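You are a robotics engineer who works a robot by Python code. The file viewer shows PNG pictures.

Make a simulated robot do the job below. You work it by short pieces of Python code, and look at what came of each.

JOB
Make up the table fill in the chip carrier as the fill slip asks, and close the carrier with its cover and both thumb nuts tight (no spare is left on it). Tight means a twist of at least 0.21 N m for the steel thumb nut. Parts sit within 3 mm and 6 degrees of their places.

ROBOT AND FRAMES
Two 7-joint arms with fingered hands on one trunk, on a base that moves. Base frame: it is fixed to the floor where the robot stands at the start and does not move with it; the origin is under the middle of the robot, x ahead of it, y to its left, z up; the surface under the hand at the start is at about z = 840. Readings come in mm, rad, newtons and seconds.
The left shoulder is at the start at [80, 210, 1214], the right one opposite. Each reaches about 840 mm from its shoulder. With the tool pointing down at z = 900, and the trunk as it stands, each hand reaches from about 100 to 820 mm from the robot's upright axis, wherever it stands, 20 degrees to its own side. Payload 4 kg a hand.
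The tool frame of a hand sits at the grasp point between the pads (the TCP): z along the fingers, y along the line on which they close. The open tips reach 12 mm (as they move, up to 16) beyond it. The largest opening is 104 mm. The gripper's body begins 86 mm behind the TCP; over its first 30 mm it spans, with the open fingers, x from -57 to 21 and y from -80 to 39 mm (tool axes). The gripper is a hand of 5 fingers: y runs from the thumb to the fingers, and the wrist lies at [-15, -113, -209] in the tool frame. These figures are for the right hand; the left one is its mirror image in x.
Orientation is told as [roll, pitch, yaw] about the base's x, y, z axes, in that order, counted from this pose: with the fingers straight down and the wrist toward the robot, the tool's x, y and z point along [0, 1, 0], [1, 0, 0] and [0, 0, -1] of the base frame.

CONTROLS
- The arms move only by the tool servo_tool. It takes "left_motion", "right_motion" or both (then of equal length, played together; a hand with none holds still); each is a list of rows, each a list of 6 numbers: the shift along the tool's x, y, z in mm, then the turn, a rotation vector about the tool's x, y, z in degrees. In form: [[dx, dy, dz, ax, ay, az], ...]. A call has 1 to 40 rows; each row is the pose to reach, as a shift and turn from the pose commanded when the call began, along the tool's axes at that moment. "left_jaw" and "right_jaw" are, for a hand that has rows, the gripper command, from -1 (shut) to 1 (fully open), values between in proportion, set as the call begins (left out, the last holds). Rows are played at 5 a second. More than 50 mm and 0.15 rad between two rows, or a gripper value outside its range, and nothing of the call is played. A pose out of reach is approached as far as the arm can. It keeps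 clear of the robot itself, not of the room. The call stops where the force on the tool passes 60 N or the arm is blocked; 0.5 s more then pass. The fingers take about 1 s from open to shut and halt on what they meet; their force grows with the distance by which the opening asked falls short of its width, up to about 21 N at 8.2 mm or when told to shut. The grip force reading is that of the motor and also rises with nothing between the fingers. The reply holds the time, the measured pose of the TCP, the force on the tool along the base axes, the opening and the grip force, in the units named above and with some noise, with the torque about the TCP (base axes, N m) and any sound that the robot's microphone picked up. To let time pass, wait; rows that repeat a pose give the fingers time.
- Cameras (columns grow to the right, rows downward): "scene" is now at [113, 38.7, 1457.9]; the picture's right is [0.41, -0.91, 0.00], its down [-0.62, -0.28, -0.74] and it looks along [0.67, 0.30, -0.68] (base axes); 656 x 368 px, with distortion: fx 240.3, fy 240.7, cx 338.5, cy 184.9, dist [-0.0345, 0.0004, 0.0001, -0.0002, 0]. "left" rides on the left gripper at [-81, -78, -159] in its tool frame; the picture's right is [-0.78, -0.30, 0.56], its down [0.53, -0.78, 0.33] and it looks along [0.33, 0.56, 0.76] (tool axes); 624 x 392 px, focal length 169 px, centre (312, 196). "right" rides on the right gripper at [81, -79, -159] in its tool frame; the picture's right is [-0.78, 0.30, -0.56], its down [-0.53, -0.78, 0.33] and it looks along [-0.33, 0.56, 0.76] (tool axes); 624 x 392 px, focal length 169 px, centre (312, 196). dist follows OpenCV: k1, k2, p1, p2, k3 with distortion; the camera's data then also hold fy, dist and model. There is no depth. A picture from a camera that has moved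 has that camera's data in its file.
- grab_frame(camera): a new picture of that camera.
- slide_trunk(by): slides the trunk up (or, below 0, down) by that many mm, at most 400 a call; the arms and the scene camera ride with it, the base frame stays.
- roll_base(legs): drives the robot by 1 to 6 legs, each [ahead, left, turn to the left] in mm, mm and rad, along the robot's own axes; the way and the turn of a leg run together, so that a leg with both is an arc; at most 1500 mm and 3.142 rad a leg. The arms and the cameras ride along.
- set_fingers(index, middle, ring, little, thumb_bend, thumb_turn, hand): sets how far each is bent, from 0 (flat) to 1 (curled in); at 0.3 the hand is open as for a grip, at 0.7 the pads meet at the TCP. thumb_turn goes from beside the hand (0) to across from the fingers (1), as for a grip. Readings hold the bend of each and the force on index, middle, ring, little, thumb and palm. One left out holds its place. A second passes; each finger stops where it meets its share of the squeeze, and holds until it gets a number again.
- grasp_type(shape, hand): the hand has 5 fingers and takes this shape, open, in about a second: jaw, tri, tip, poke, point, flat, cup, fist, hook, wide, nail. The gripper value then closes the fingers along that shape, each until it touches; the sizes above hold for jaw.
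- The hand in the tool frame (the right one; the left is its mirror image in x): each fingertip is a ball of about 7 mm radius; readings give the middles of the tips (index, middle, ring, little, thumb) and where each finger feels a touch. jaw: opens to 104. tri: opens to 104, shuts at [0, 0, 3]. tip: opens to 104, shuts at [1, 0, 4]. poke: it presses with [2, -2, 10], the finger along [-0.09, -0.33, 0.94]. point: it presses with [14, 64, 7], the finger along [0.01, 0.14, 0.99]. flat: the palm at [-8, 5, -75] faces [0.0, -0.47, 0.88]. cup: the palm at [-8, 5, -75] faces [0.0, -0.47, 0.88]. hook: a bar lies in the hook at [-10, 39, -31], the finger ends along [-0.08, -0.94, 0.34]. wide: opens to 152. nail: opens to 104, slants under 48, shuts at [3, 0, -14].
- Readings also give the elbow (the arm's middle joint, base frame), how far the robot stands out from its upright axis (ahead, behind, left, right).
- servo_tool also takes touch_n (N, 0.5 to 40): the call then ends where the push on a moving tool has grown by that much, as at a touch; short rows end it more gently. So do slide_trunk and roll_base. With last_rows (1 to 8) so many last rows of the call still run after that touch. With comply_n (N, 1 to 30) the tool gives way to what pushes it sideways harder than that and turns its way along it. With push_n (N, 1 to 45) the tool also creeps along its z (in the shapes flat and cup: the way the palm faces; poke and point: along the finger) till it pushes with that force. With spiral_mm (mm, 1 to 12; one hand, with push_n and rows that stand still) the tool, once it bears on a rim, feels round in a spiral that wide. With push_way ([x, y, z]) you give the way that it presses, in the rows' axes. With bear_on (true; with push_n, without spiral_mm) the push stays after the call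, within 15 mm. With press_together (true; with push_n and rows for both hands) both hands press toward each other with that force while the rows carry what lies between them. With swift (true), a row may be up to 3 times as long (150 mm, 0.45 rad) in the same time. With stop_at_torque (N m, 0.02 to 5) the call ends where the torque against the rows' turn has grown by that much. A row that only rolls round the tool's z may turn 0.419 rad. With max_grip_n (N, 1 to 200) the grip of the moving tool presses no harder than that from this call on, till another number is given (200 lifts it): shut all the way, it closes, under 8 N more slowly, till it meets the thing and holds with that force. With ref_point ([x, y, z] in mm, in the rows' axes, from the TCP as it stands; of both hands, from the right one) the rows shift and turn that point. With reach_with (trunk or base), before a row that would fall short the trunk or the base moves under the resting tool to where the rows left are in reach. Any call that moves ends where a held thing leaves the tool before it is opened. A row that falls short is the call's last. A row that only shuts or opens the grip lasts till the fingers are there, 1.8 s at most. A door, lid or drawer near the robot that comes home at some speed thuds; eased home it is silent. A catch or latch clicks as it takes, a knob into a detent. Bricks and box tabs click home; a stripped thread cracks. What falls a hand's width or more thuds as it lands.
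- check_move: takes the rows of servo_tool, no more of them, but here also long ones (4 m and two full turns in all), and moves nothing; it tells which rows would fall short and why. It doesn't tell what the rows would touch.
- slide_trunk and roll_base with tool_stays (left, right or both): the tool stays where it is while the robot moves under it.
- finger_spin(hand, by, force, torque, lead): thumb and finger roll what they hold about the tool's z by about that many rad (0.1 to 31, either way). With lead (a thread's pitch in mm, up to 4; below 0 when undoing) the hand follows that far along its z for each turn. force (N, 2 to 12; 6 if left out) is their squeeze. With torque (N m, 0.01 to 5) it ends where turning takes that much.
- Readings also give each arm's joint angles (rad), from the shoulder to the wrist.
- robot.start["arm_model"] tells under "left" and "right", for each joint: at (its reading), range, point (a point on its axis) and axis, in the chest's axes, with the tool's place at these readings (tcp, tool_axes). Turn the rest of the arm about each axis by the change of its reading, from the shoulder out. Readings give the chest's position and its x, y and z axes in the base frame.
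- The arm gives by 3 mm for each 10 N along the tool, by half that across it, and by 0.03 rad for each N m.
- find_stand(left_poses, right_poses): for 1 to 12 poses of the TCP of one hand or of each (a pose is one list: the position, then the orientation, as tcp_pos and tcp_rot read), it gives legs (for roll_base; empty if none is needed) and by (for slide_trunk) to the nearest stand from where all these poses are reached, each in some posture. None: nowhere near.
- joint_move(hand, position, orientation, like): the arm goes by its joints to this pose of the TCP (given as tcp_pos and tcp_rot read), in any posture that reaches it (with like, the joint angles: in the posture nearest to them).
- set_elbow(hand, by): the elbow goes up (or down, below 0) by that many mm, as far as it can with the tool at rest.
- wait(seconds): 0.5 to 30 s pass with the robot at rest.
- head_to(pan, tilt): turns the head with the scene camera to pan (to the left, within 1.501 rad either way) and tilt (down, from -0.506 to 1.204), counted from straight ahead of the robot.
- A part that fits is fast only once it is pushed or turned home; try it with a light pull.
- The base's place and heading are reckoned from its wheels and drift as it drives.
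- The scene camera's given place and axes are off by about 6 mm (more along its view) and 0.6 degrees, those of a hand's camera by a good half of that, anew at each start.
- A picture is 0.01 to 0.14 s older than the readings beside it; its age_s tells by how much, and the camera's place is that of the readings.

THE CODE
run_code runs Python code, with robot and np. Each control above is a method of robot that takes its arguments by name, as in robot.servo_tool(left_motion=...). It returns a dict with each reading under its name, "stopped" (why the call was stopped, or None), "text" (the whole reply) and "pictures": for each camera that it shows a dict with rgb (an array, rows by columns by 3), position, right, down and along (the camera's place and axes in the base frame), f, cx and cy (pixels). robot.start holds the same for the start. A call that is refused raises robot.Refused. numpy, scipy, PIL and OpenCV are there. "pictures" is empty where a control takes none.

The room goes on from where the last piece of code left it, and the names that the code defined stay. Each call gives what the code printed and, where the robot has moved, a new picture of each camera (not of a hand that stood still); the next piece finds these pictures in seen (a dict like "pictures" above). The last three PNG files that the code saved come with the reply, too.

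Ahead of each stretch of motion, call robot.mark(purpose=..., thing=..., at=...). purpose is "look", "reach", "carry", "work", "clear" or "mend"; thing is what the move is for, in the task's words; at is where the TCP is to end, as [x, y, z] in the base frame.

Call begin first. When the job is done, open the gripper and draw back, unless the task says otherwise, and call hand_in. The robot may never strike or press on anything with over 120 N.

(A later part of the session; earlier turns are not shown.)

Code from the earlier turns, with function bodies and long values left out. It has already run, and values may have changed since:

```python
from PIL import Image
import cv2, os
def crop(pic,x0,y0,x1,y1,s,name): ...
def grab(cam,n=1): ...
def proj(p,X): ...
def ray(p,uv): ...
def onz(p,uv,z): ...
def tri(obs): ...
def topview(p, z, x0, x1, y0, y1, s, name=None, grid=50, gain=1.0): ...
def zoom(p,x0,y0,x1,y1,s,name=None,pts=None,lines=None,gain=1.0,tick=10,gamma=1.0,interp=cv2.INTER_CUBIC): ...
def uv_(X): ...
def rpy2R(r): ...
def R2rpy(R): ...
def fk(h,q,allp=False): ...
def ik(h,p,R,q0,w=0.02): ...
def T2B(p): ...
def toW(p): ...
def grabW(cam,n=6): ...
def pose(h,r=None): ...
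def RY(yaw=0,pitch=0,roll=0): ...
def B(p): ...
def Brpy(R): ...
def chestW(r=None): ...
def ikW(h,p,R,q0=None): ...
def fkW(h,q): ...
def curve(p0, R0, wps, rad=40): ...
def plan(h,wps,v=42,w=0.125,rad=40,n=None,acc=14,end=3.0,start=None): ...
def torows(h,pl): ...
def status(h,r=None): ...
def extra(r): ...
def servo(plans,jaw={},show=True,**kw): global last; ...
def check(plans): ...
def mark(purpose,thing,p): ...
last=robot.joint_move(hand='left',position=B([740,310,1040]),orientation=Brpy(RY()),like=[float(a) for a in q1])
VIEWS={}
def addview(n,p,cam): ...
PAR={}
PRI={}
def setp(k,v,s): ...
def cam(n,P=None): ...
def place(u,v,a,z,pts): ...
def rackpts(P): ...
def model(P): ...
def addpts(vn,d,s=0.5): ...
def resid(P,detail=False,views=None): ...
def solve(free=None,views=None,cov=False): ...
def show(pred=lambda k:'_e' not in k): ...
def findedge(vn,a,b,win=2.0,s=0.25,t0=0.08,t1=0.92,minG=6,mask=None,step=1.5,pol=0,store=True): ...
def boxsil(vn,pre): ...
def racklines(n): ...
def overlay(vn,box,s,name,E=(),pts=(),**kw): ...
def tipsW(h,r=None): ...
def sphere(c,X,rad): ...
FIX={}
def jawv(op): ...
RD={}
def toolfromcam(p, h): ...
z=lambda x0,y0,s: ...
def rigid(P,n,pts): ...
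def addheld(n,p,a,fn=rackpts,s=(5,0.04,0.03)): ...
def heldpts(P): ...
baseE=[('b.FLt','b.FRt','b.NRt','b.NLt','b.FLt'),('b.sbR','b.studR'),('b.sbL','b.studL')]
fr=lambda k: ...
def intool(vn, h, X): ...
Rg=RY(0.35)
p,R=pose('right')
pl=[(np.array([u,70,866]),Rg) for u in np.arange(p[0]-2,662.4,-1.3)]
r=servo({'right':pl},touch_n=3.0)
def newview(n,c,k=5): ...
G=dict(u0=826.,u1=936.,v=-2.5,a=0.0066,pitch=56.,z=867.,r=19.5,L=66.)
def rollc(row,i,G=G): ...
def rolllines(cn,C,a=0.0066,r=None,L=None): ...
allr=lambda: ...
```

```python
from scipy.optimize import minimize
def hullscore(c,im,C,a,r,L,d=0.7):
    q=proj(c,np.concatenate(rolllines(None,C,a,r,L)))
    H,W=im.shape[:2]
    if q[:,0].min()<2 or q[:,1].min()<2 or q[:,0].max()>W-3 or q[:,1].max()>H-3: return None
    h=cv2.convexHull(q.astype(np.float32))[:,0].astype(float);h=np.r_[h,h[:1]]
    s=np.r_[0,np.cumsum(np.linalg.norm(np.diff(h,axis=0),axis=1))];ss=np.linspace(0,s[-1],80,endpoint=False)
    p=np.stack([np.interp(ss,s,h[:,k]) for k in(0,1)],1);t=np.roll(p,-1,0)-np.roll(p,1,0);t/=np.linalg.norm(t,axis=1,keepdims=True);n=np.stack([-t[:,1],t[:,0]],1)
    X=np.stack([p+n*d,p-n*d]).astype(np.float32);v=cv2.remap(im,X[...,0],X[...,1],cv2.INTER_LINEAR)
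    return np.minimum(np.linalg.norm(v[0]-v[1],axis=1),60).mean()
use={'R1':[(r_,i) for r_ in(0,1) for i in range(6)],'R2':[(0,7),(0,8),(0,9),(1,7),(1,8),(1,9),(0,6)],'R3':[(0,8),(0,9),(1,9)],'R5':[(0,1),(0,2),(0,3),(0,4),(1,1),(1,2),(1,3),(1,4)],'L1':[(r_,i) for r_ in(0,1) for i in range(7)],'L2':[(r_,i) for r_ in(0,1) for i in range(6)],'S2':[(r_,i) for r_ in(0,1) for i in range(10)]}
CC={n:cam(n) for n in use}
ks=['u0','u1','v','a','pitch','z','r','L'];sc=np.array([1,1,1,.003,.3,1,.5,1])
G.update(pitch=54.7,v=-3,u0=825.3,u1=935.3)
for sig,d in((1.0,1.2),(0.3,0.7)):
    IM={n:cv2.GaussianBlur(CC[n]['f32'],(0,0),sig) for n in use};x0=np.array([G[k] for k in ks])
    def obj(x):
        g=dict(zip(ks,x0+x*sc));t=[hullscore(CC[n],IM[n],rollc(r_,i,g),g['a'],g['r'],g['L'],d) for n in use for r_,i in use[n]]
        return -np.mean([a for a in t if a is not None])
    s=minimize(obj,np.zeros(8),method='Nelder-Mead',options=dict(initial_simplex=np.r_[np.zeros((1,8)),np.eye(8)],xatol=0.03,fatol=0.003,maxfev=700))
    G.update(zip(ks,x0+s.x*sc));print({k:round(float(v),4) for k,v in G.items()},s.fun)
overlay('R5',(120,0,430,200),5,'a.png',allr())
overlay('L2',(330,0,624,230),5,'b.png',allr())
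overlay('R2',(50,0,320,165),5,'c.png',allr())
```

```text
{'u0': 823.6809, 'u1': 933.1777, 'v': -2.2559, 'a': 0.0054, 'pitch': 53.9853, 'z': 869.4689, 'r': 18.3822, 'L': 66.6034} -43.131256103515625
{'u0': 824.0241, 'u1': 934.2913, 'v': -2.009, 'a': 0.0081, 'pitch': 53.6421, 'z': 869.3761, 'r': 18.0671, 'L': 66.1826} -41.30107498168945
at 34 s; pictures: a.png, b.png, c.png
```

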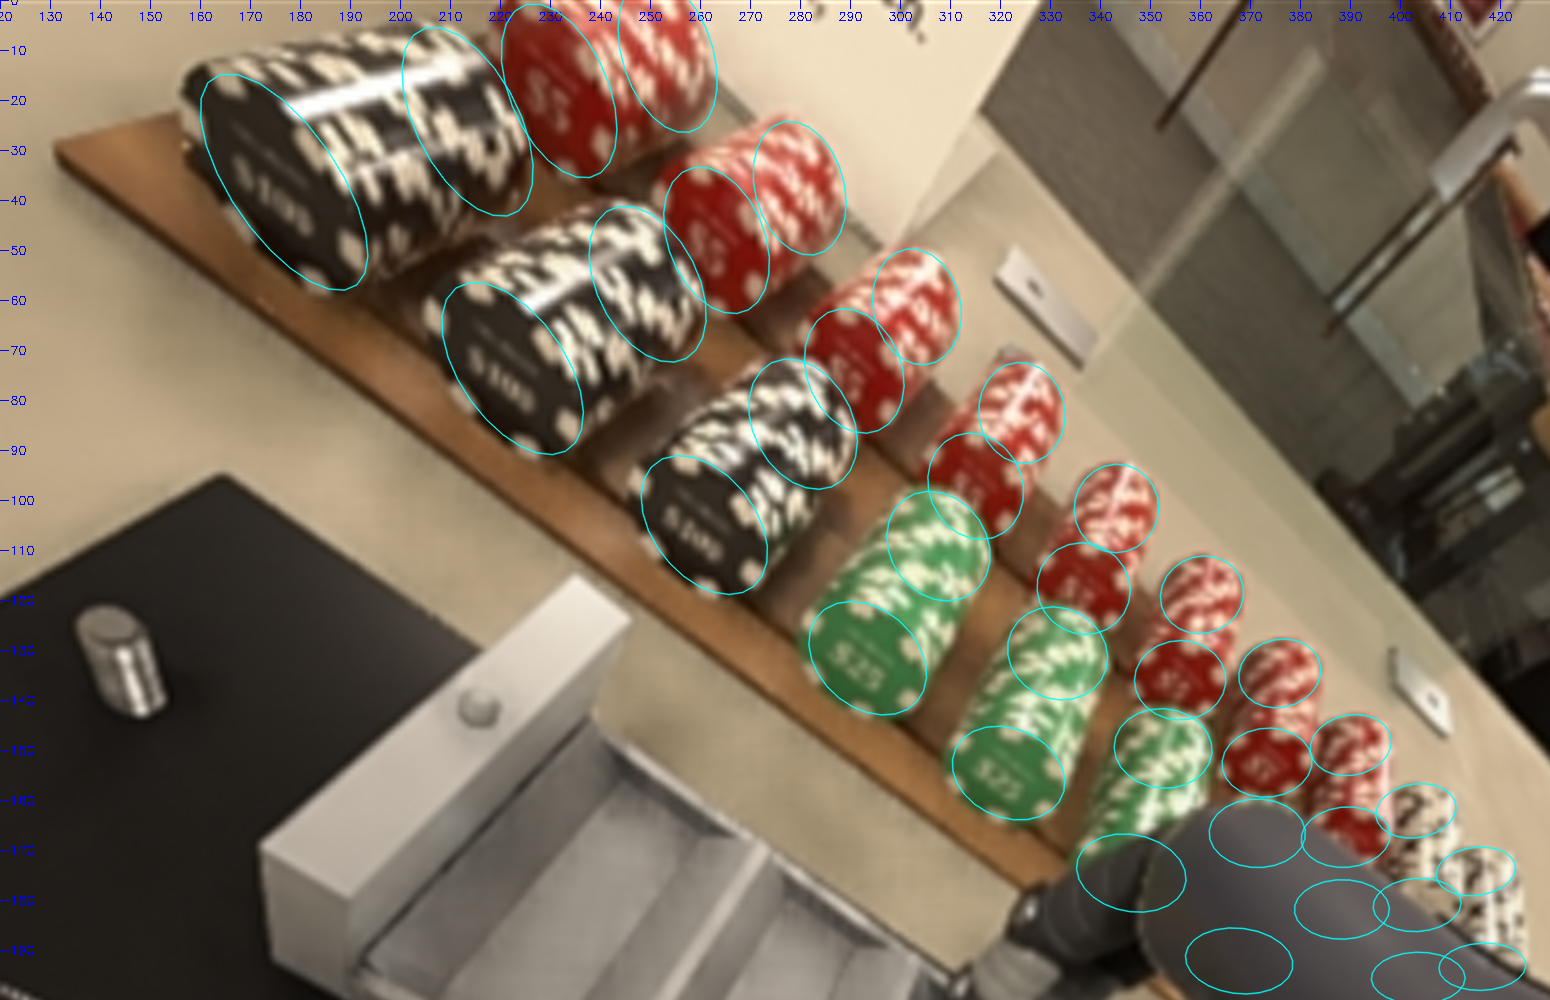

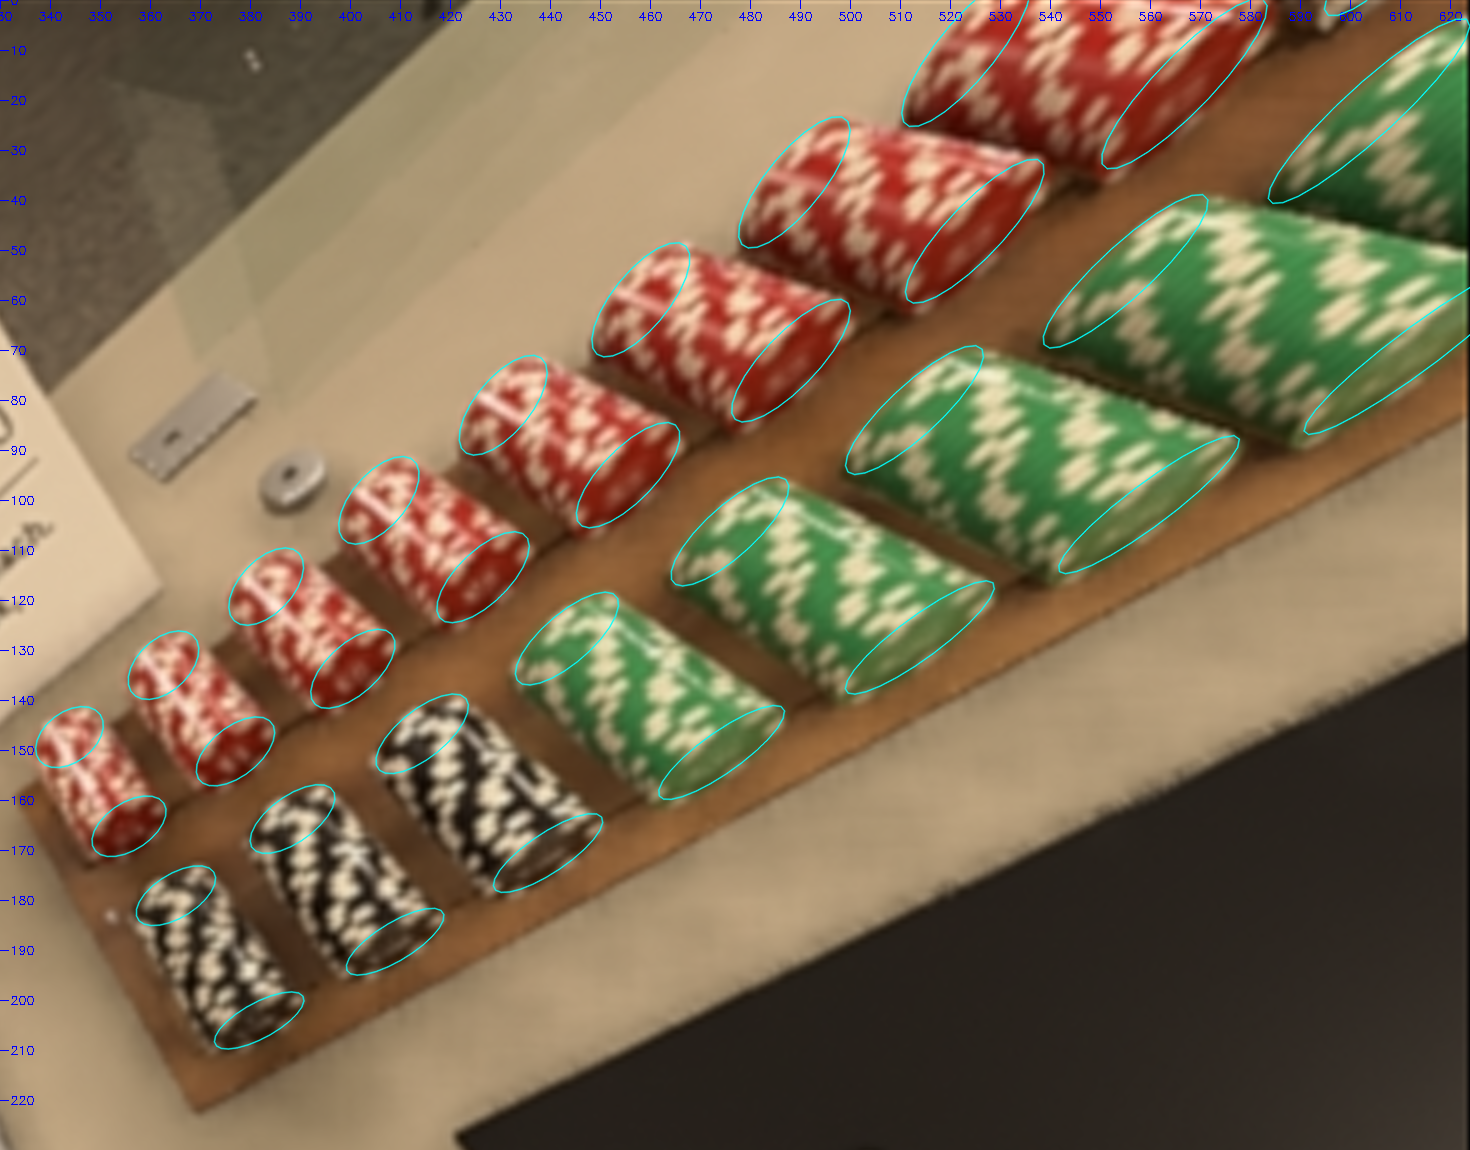

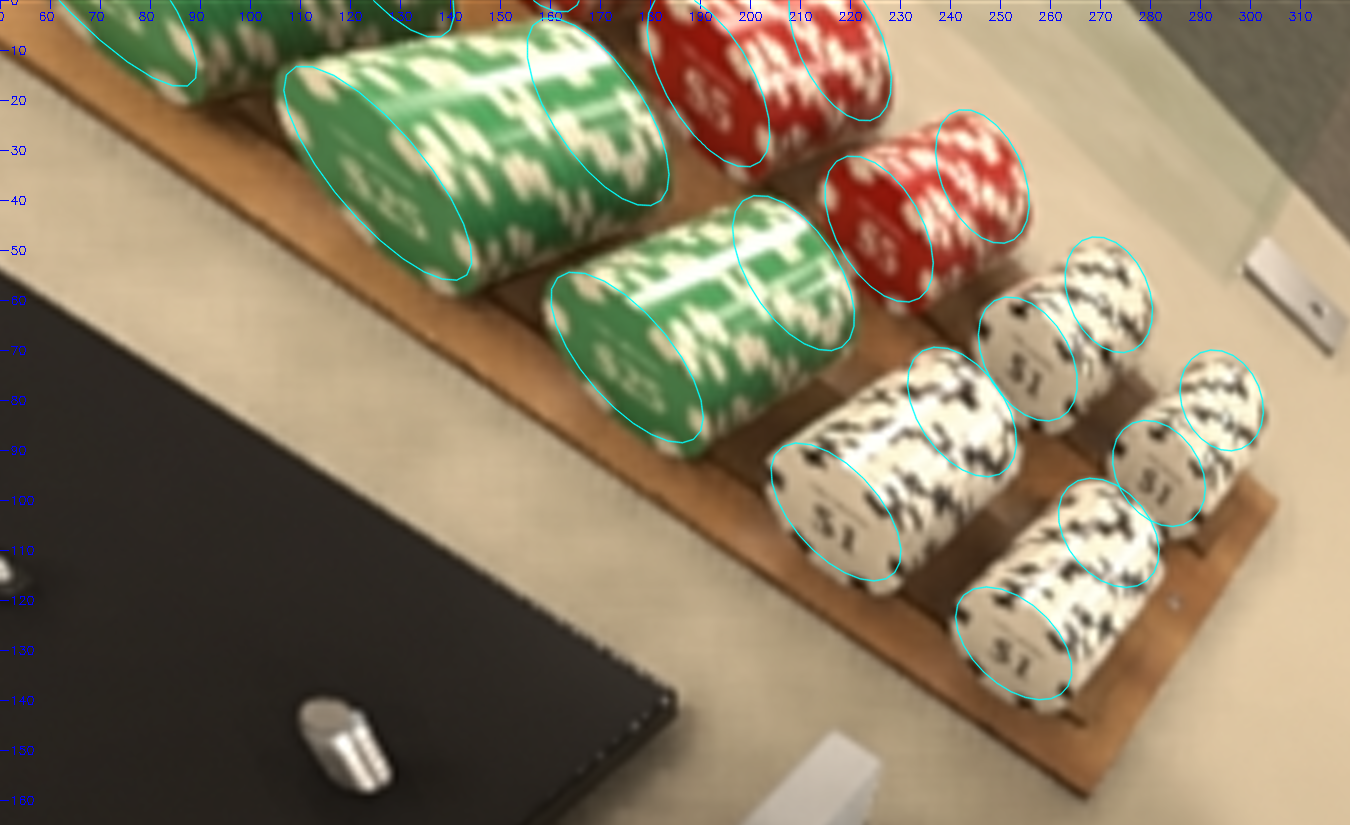

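```python
G.update(u0=824.3,u1=934.3,v=-2.1,a=0.007,pitch=54.0,z=868.0,r=19.5,L=66.)
Rg=RY(0.4)
def slot(level,j): 
    y=(2-j)*46.0
    return np.array([673.4-0.0063*y,7.15+y,854.0+44.25*level+22.5])
last=robot.grasp_type(shape='tri',hand='left')
print(last['left_fingertips'])
C=rollc(0,2);gp=C+[0,0,4.5]
mark('reach','black $100 roll',gp)
p,R=pose('right')
plR=plan('right',[(p+[6,0,8],Rg,6),(p+[14,-10,75],Rg,30),([790,-170,950],Rg)])
plL=[pose('left')]*2+plan('left',[(gp+[0,0,70],Rg,50),(gp+[0,0,22],Rg)])
print(check({'right':plR,'left':plL}))
r=servo({'right':plR,'left':plL},jaw={'left':jawv(84)})
newview('L7','left');newview('R7','right')
c=cam('L7')
overlay('L7',(230,110,450,300),7,'a.png',allr()+baseE+[sphere(c,X,6.3) for X in tipsW('left')[[0,1,4]]])
overlay('R7',(0,100,330,392),4,'b.png',allr()+baseE+racklines('H6'))
```

```text
[[-9.6, 57.5, 3.1], [8.9, 58.8, 3.3], [25.4, -7.9, -49.7], [36.9, -8.1, -55.1], [0.2, -59.1, 2.4]]
every row is in reach
left fingertips at the last pose, as now bent (base frame): [[827.0, 329.0, 891.0], [823.0, 347.0, 890.0], [755.0, 346.0, 944.0], [751.0, 357.0, 949.0], [711.0, 309.0, 892.0]]
right fingertips at the last pose, as now bent (base frame): [[856.0, 45.0, 946.0], [860.0, 28.0, 946.0], [806.0, -3.0, 1006.0], [808.0, -13.0, 1013.0], [754.0, 10.0, 948.0]]
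t 38.0 rows 12 stopped None left joints allow a turn about the tool's z of: [3.316, -1.571] | right joints allow a turn about the tool's z of: [3.491, -3.665]
  right p=[ 788.9 -169.4  951.1] rpy=[-0.4   0.52  0.  ] F=[-0.6 -0.2 -1. ] T=[-0.   -0.01  0.03] open=91.0 grip=0.1 ff=[0.1, 0.1, 0.0, 0.0, 0.1, 0.1] elbow=[ 423. -184.  995.] q=[ 0.09  0.18 -0.08  1.92  0.01 -1.45 -0.  ]
  left p=[822.7 130.8 893. ] rpy=[0.06 0.17 0.52] F=[-0.   0.7  0.3] T=[0. 0. 0.] open=82.7 grip=0.0 ff=[0.0, 0.1, 0.1, 0.1, 0.0, 0.1] elbow=[ 488.  333. 1023.] q=[ 0.6   0.48 -1.22  1.63  0.05 -1.28  0.7 ]
at 38 s; pictures: scene, right, left, a.png, b.png
```

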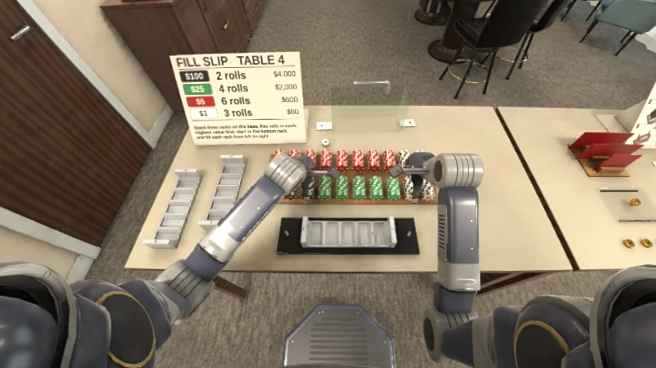

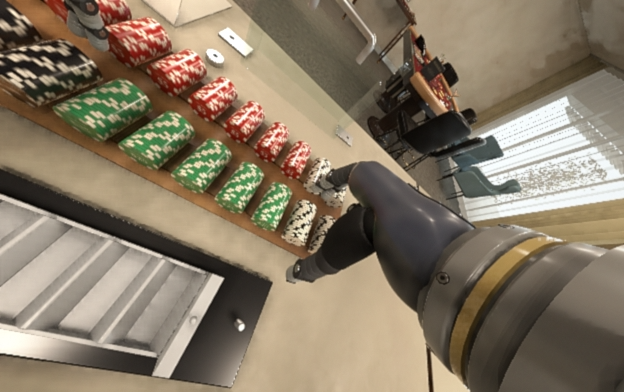

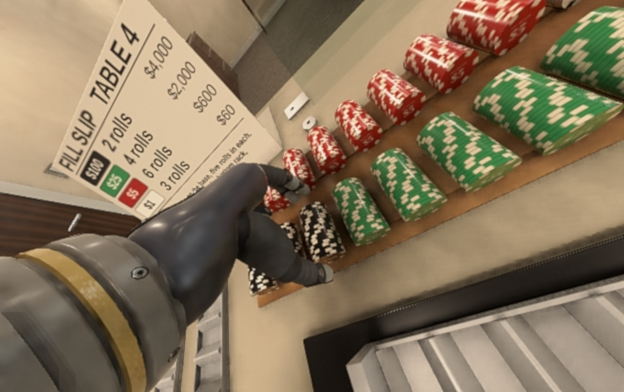

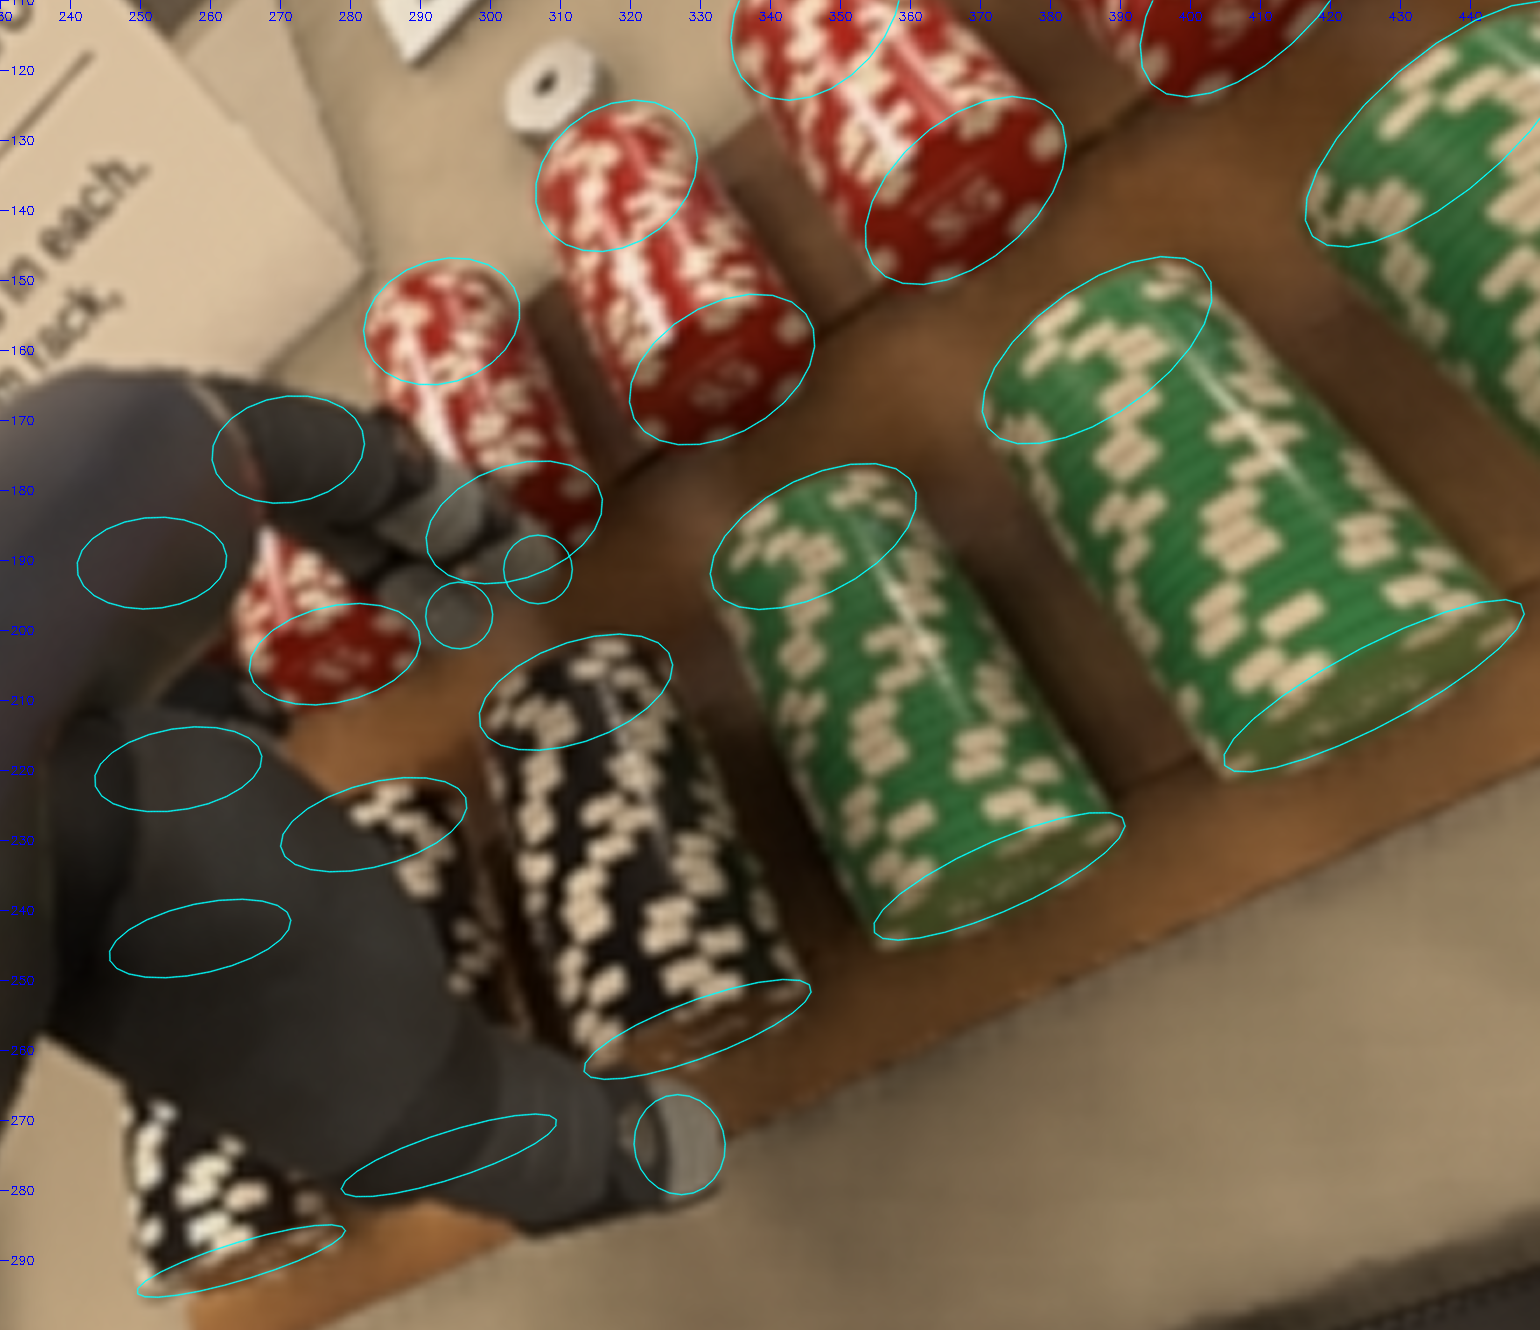

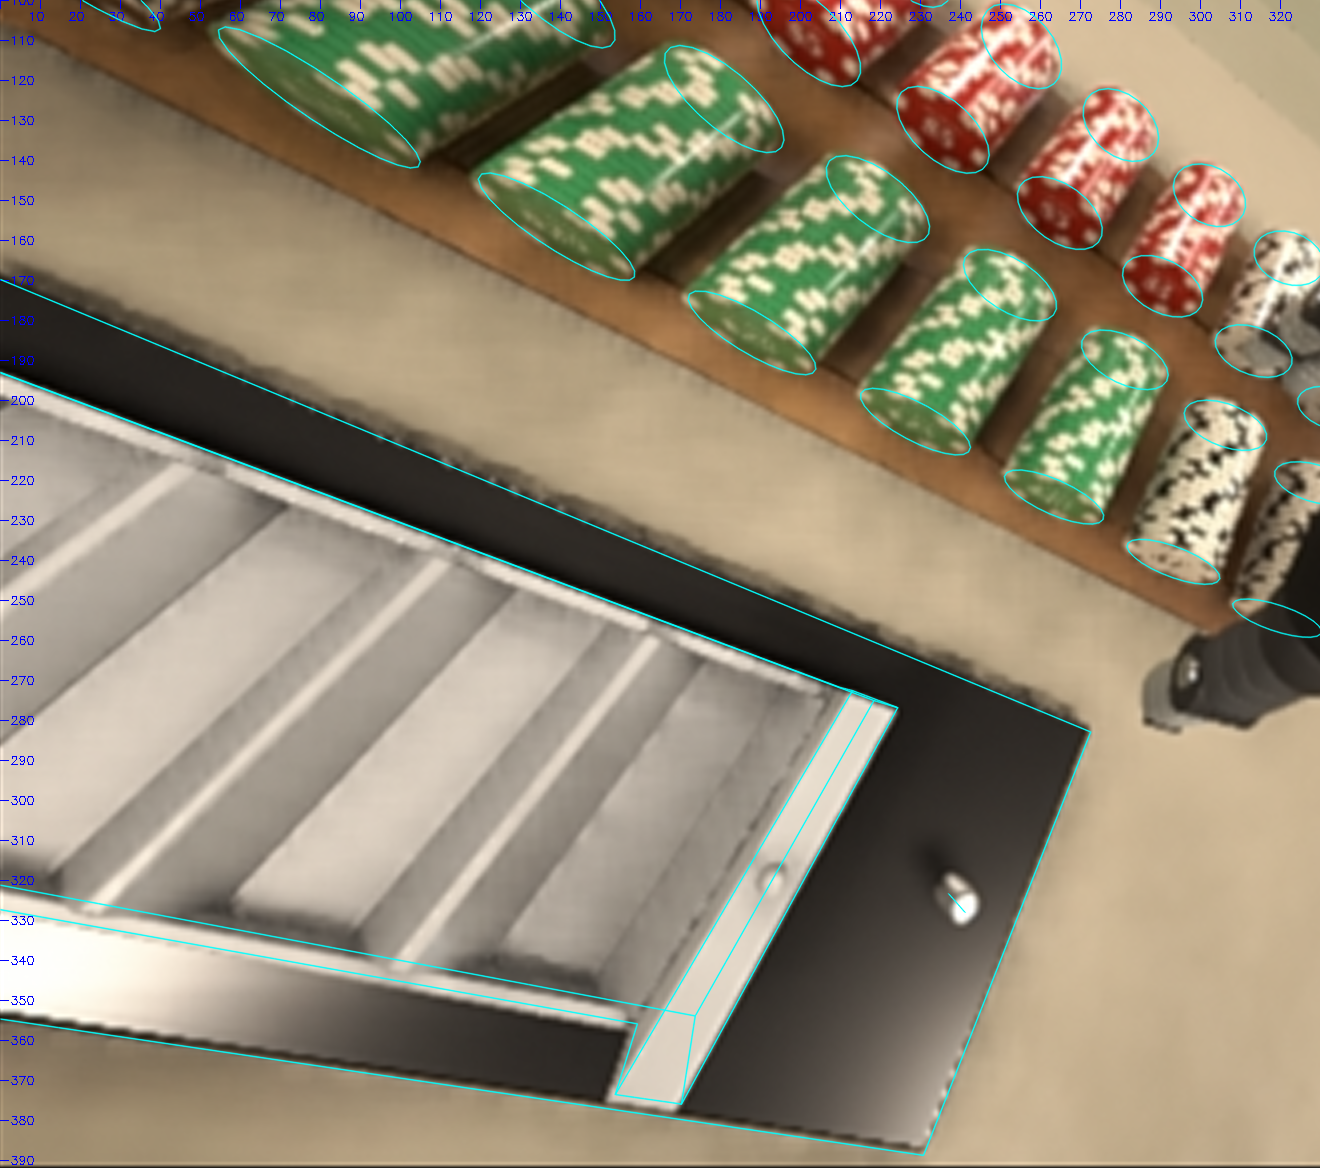

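```python
for a_,b_ in boxsil('R7','b.'):
    if a_[3]=='L' and b_[3]=='L': continue
    if a_[2]=='F' and b_[2]=='F': continue
    findedge('R7',a_,b_,minG=25,t0=0.75 if a_[2]==b_[2] else 0.1)
a_,b_=boxsil('R7','t.')[1];findedge('R7',a_,b_,minG=15,s=0.35)
for a_,b_ in [('RNot','RFot'),('RNit','RFit'),('RNot','RNit'),('LFis','RFis')]: findedge('R7','H6.'+a_,'H6.'+b_,win=2.5,minG=8,t0=0.15,t1=0.85)
findedge('R7','H6.LNis','H6.RNis',win=2.5,minG=25,t0=0.85,t1=0.97)
addpts('R7',{'n2':(214.2,56.3),'b.studR':(240.7,326.7)},0.6)
addpts('L7',{'n2':(230+545/7,110+82/7)},0.5)
overlay('L7',(290,230,624,392),4.5,'a.png',baseE+racklines('H6'),['H6.pinL'])
overlay('R7',(180,0,380,160),6,'b.png',[],['n2'])
for a_,b_ in boxsil('L7','b.')[2:3]: findedge('L7',a_,b_,minG=25)
findedge('L7','b.FLb','b.FRb',minG=25,win=3)
a_,b_=boxsil('L7','t.')[1];findedge('L7',a_,b_,minG=15,s=0.35,t0=0.3)
for a_,b_ in [('LNit','LFit'),('LNot','LFot'),('LNob','LFob'),('LFot','LFit')]: findedge('L7','H6.'+a_,'H6.'+b_,win=2.5,minG=6,t0=0.15,t1=0.85)
findedge('L7','H6.LFis','H6.RFis',win=3,minG=20)
for vn,h in(('R2','right'),('L2','left')):
    t,R=toolfromcam(VIEWS[vn],h);tp={'R2':[[7.6,57.6,2.2],[-9.1,58.1,3.9],0,0,[0.2,-59.5,1.8]],'L2':[[-6.2,57.6,3.5],[10.7,59.7,3.8],0,0,[0.2,-59.1,2.4]]}[vn]
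    for i in(0,1,4): FIX[f'{vn}.tip{i}']=t+R@np.array(tp[i])
for n in VIEWS:
    for i in range(6): PRI[f'{n}_e{i}']=(0.,0.6 if i<3 else 0.0015)
solve();show(lambda k:k.startswith(('H6','b_','zt','r_','t_','pin','left_m','right_m','n2')))
def truetool(vn,h):
    P0={k:(0. if '_e' in k else v) for k,v in PAR.items()};c=cam(vn);c0=cam(vn,P0);t,R=toolfromcam(VIEWS[vn],h)
    Rc=np.stack([c['right'],c['down'],c['along']],1);R0=np.stack([c0['right'],c0['down'],c0['along']],1);D=Rc@R0.T
    return c['position']+D@(t-c0['position']),D@R
for vn in VIEWS:
    h=VIEWS[vn]['cam']
    if h=='scene': continue
    t,R=toolfromcam(VIEWS[vn],h);tt,RR=truetool(vn,h)
    print(vn,t.round(1),'vis-cam',(tt-t).round(1),np.degrees(R2rpy(RR)-R2rpy(R)).round(2),'read-cam',(pose(h,RD[vn])[0]-t).round(1) if vn in RD else '',np.degrees(R2rpy(pose(h,RD[vn])[1])-R2rpy(R)).round(2) if vn in RD else '')
```

```text
left_m0=5.47(0.60)  left_m1=0.46(0.61)  left_m2=3.23(0.81)  left_m3=0.04(0.11)  left_m4=-0.22(0.09)  left_m5=0.18(0.07)  right_m0=-0.34(0.54)  right_m1=1.10(0.53)  right_m2=-4.26(0.77)  right_m3=-0.09(0.07)  right_m4=0.13(0.08)  right_m5=-0.01(0.06)  zt=842.70(0.82)  b_u=673.25(0.56)  b_v=7.48(0.41)  b_a=0.40(0.06)  b_h=10.98(0.28)  b_l=199.32(0.21)  b_w=54.03(0.08)  pin=120.89(0.21)  pinh=3.40(0.42)  r_l=127.14(0.18)  r_w=37.73(0.07)  r_t=12.05(0.06)  r_h=44.70(0.26)  r_s=11.24(0.36)  t_u=879.31(14.15)  t_v=-1.68(0.61)  t_a=0.45(0.07)  t_l=283.16(0.52)  t_w=100.71(14.15)  t_h=4.38(2.21)  n2_u=1031.30(1.67)  n2_v=86.71(0.78)  H6_u=673.22(0.57)  H6_v=7.04(0.42)  H6_z=855.56(0.90)  H6_a=0.71(0.08)  H6_rx=-0.28(0.12)  H6_ry=0.19(0.19)
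R1 [ 856.7   55.7 1188.8] vis-cam [ 0.2  0.3 -0.3] [ 0.03 -0.03 -0.08] read-cam  
R2 [ 687.  -361.9  913.3] vis-cam [ 0.6 -0.7  0.2] [ 0.03 -0.03 -0.08] read-cam  
L1 [ 650.5  423.1 1209. ] vis-cam [-0.1  0.3  0.2] [0.03 0.   0.  ] read-cam  
L2 [ 741.   310.3 1041.4] vis-cam [-0.1  0.3 -0.1] [ 0.04 -0.    0.04] read-cam  
R3 [ 689.8 -358.5  853.1] vis-cam [-1.5 -0.2 -0.4] [-0.01  0.05 -0.05] read-cam [-1.7  1.5 -1. ] [ 0.11 -0.04  0.01]
R4 [ 688.8 -359.3  901.5] vis-cam [-0.3 -0.1 -0.2] [-0.01  0.02 -0.02] read-cam [-1.5  1.2 -0.4] [-0.06 -0.01  0.08]
R5 [674.1   6.2 878. ] vis-cam [0.3 0.2 0.7] [ 0.01 -0.01  0.08] read-cam [-1.4  1.9  0.5] [ 0.07 -0.14  0.02]
L5 [ 740.9  311.1 1040.9] vis-cam [-0.1 -0.4 -0.4] [-0.01  0.   -0.01] read-cam [-1.  -0.6 -0.3] [0.11 0.07 0.04]
R6 [663.8  67.7 865.7] vis-cam [0.6 0.5 0. ] [-0.07  0.01  0.13] read-cam [-1.9  0.2 -0.5] [ 0.14 -0.14  0.07]
L6 [ 741.1  311.5 1040.7] vis-cam [-0.1 -0.3 -0.1] [-0.03  0.    0.01] read-cam [-0.9 -0.6 -0.2] [0.12 0.06 0.04]
L7 [823.2 132.3 895.5] vis-cam [0.3 0.  0. ] [ 0.01 -0.01 -0.06] read-cam [-0.5 -1.5 -2.5] [ 0.19  0.16 -0.12]
R7 [ 791.1 -168.9  950.7] vis-cam [-0.1 -0.1  0.2] [ 0.   -0.02  0.  ] read-cam [-2.2 -0.5  0.4] [ 0.    0.01 -0.01]
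at 38 s; pictures: a.png, b.png
```

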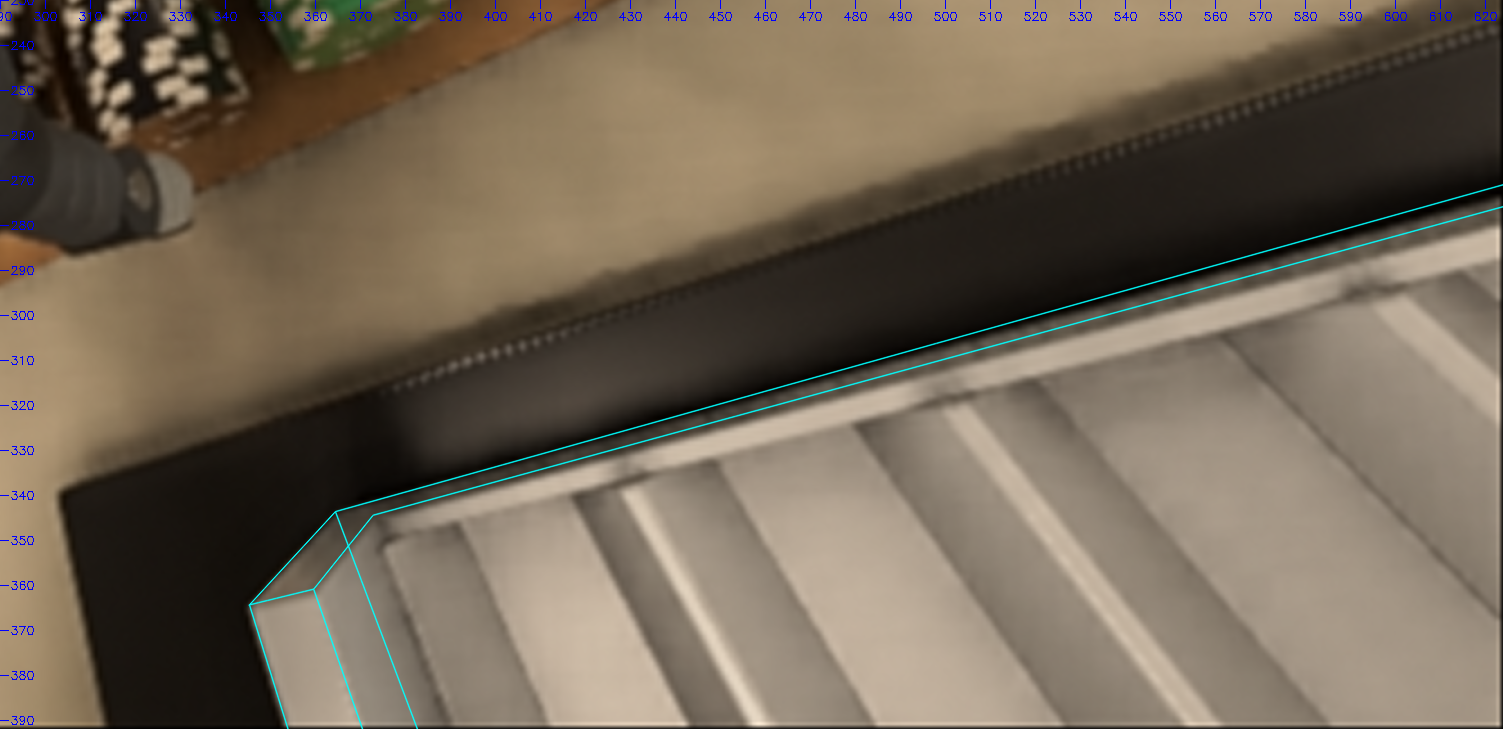

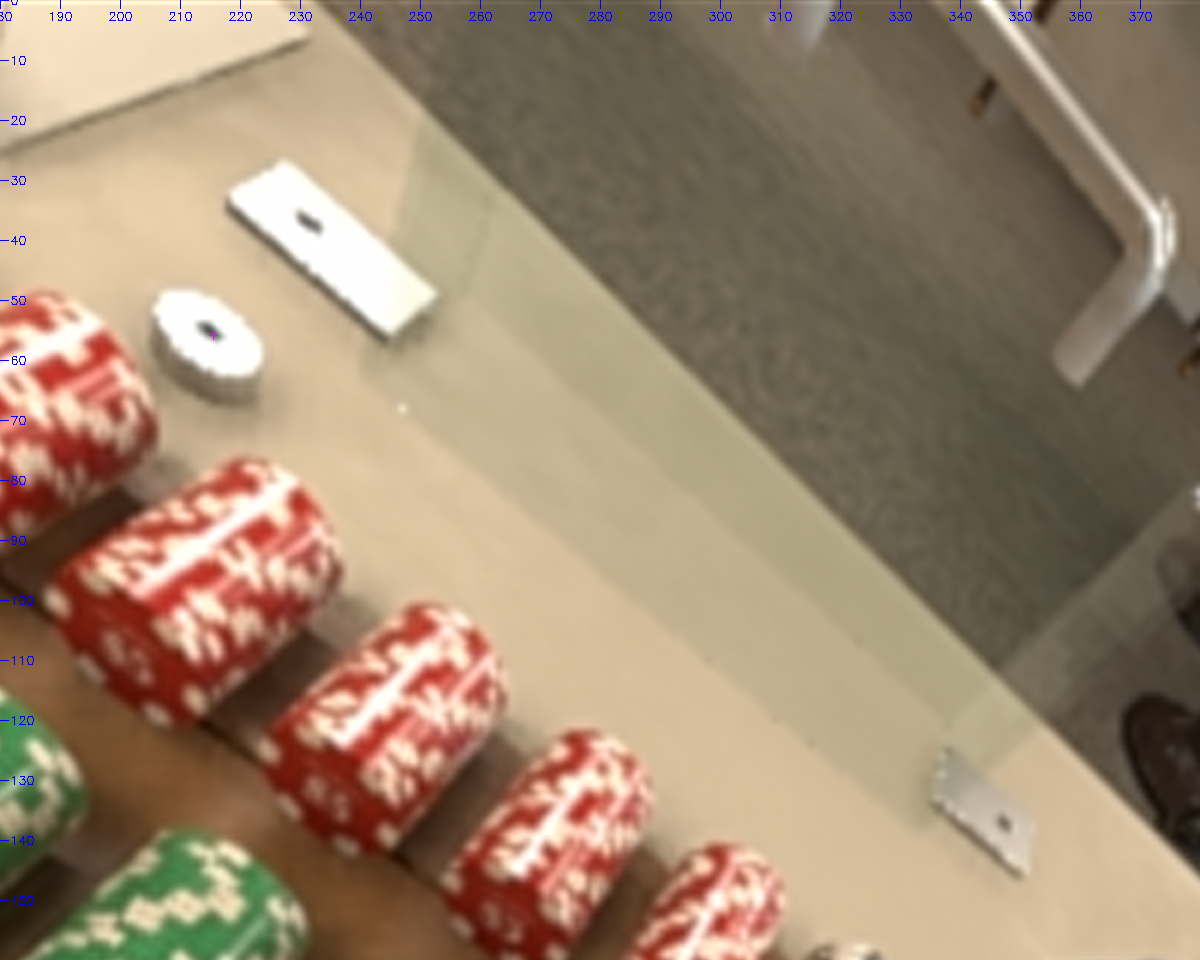

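```python
def rect(vn,O,ex,ey,w,h,s,name=None,gamma=0.8):
    c=cam(vn);gx,gy=np.meshgrid(np.arange(int(w*s))/s,np.arange(int(h*s))/s)
    X=np.array(O)+gx[...,None]*np.array(ex)+gy[...,None]*np.array(ey);uv=proj(c,X).astype(np.float32)
    o=cv2.remap(c['f32'],uv[...,0],uv[...,1],cv2.INTER_CUBIC);o=(255*(np.clip(o,0,255)/255)**gamma).astype(np.uint8).copy()
    if name: Image.fromarray(o).save(name)
    return o
zoom(VIEWS['L7'],335,295,470,392,12,'a.png',gamma=0.7)
zoom(VIEWS['R6'],235,190,325,265,16,'b.png',gamma=0.8)
zoom(VIEWS['R1'],0,130,150,270,10,'c.png',gamma=0.9)
```

```text
at 38 s; pictures: a.png, b.png, c.png
```

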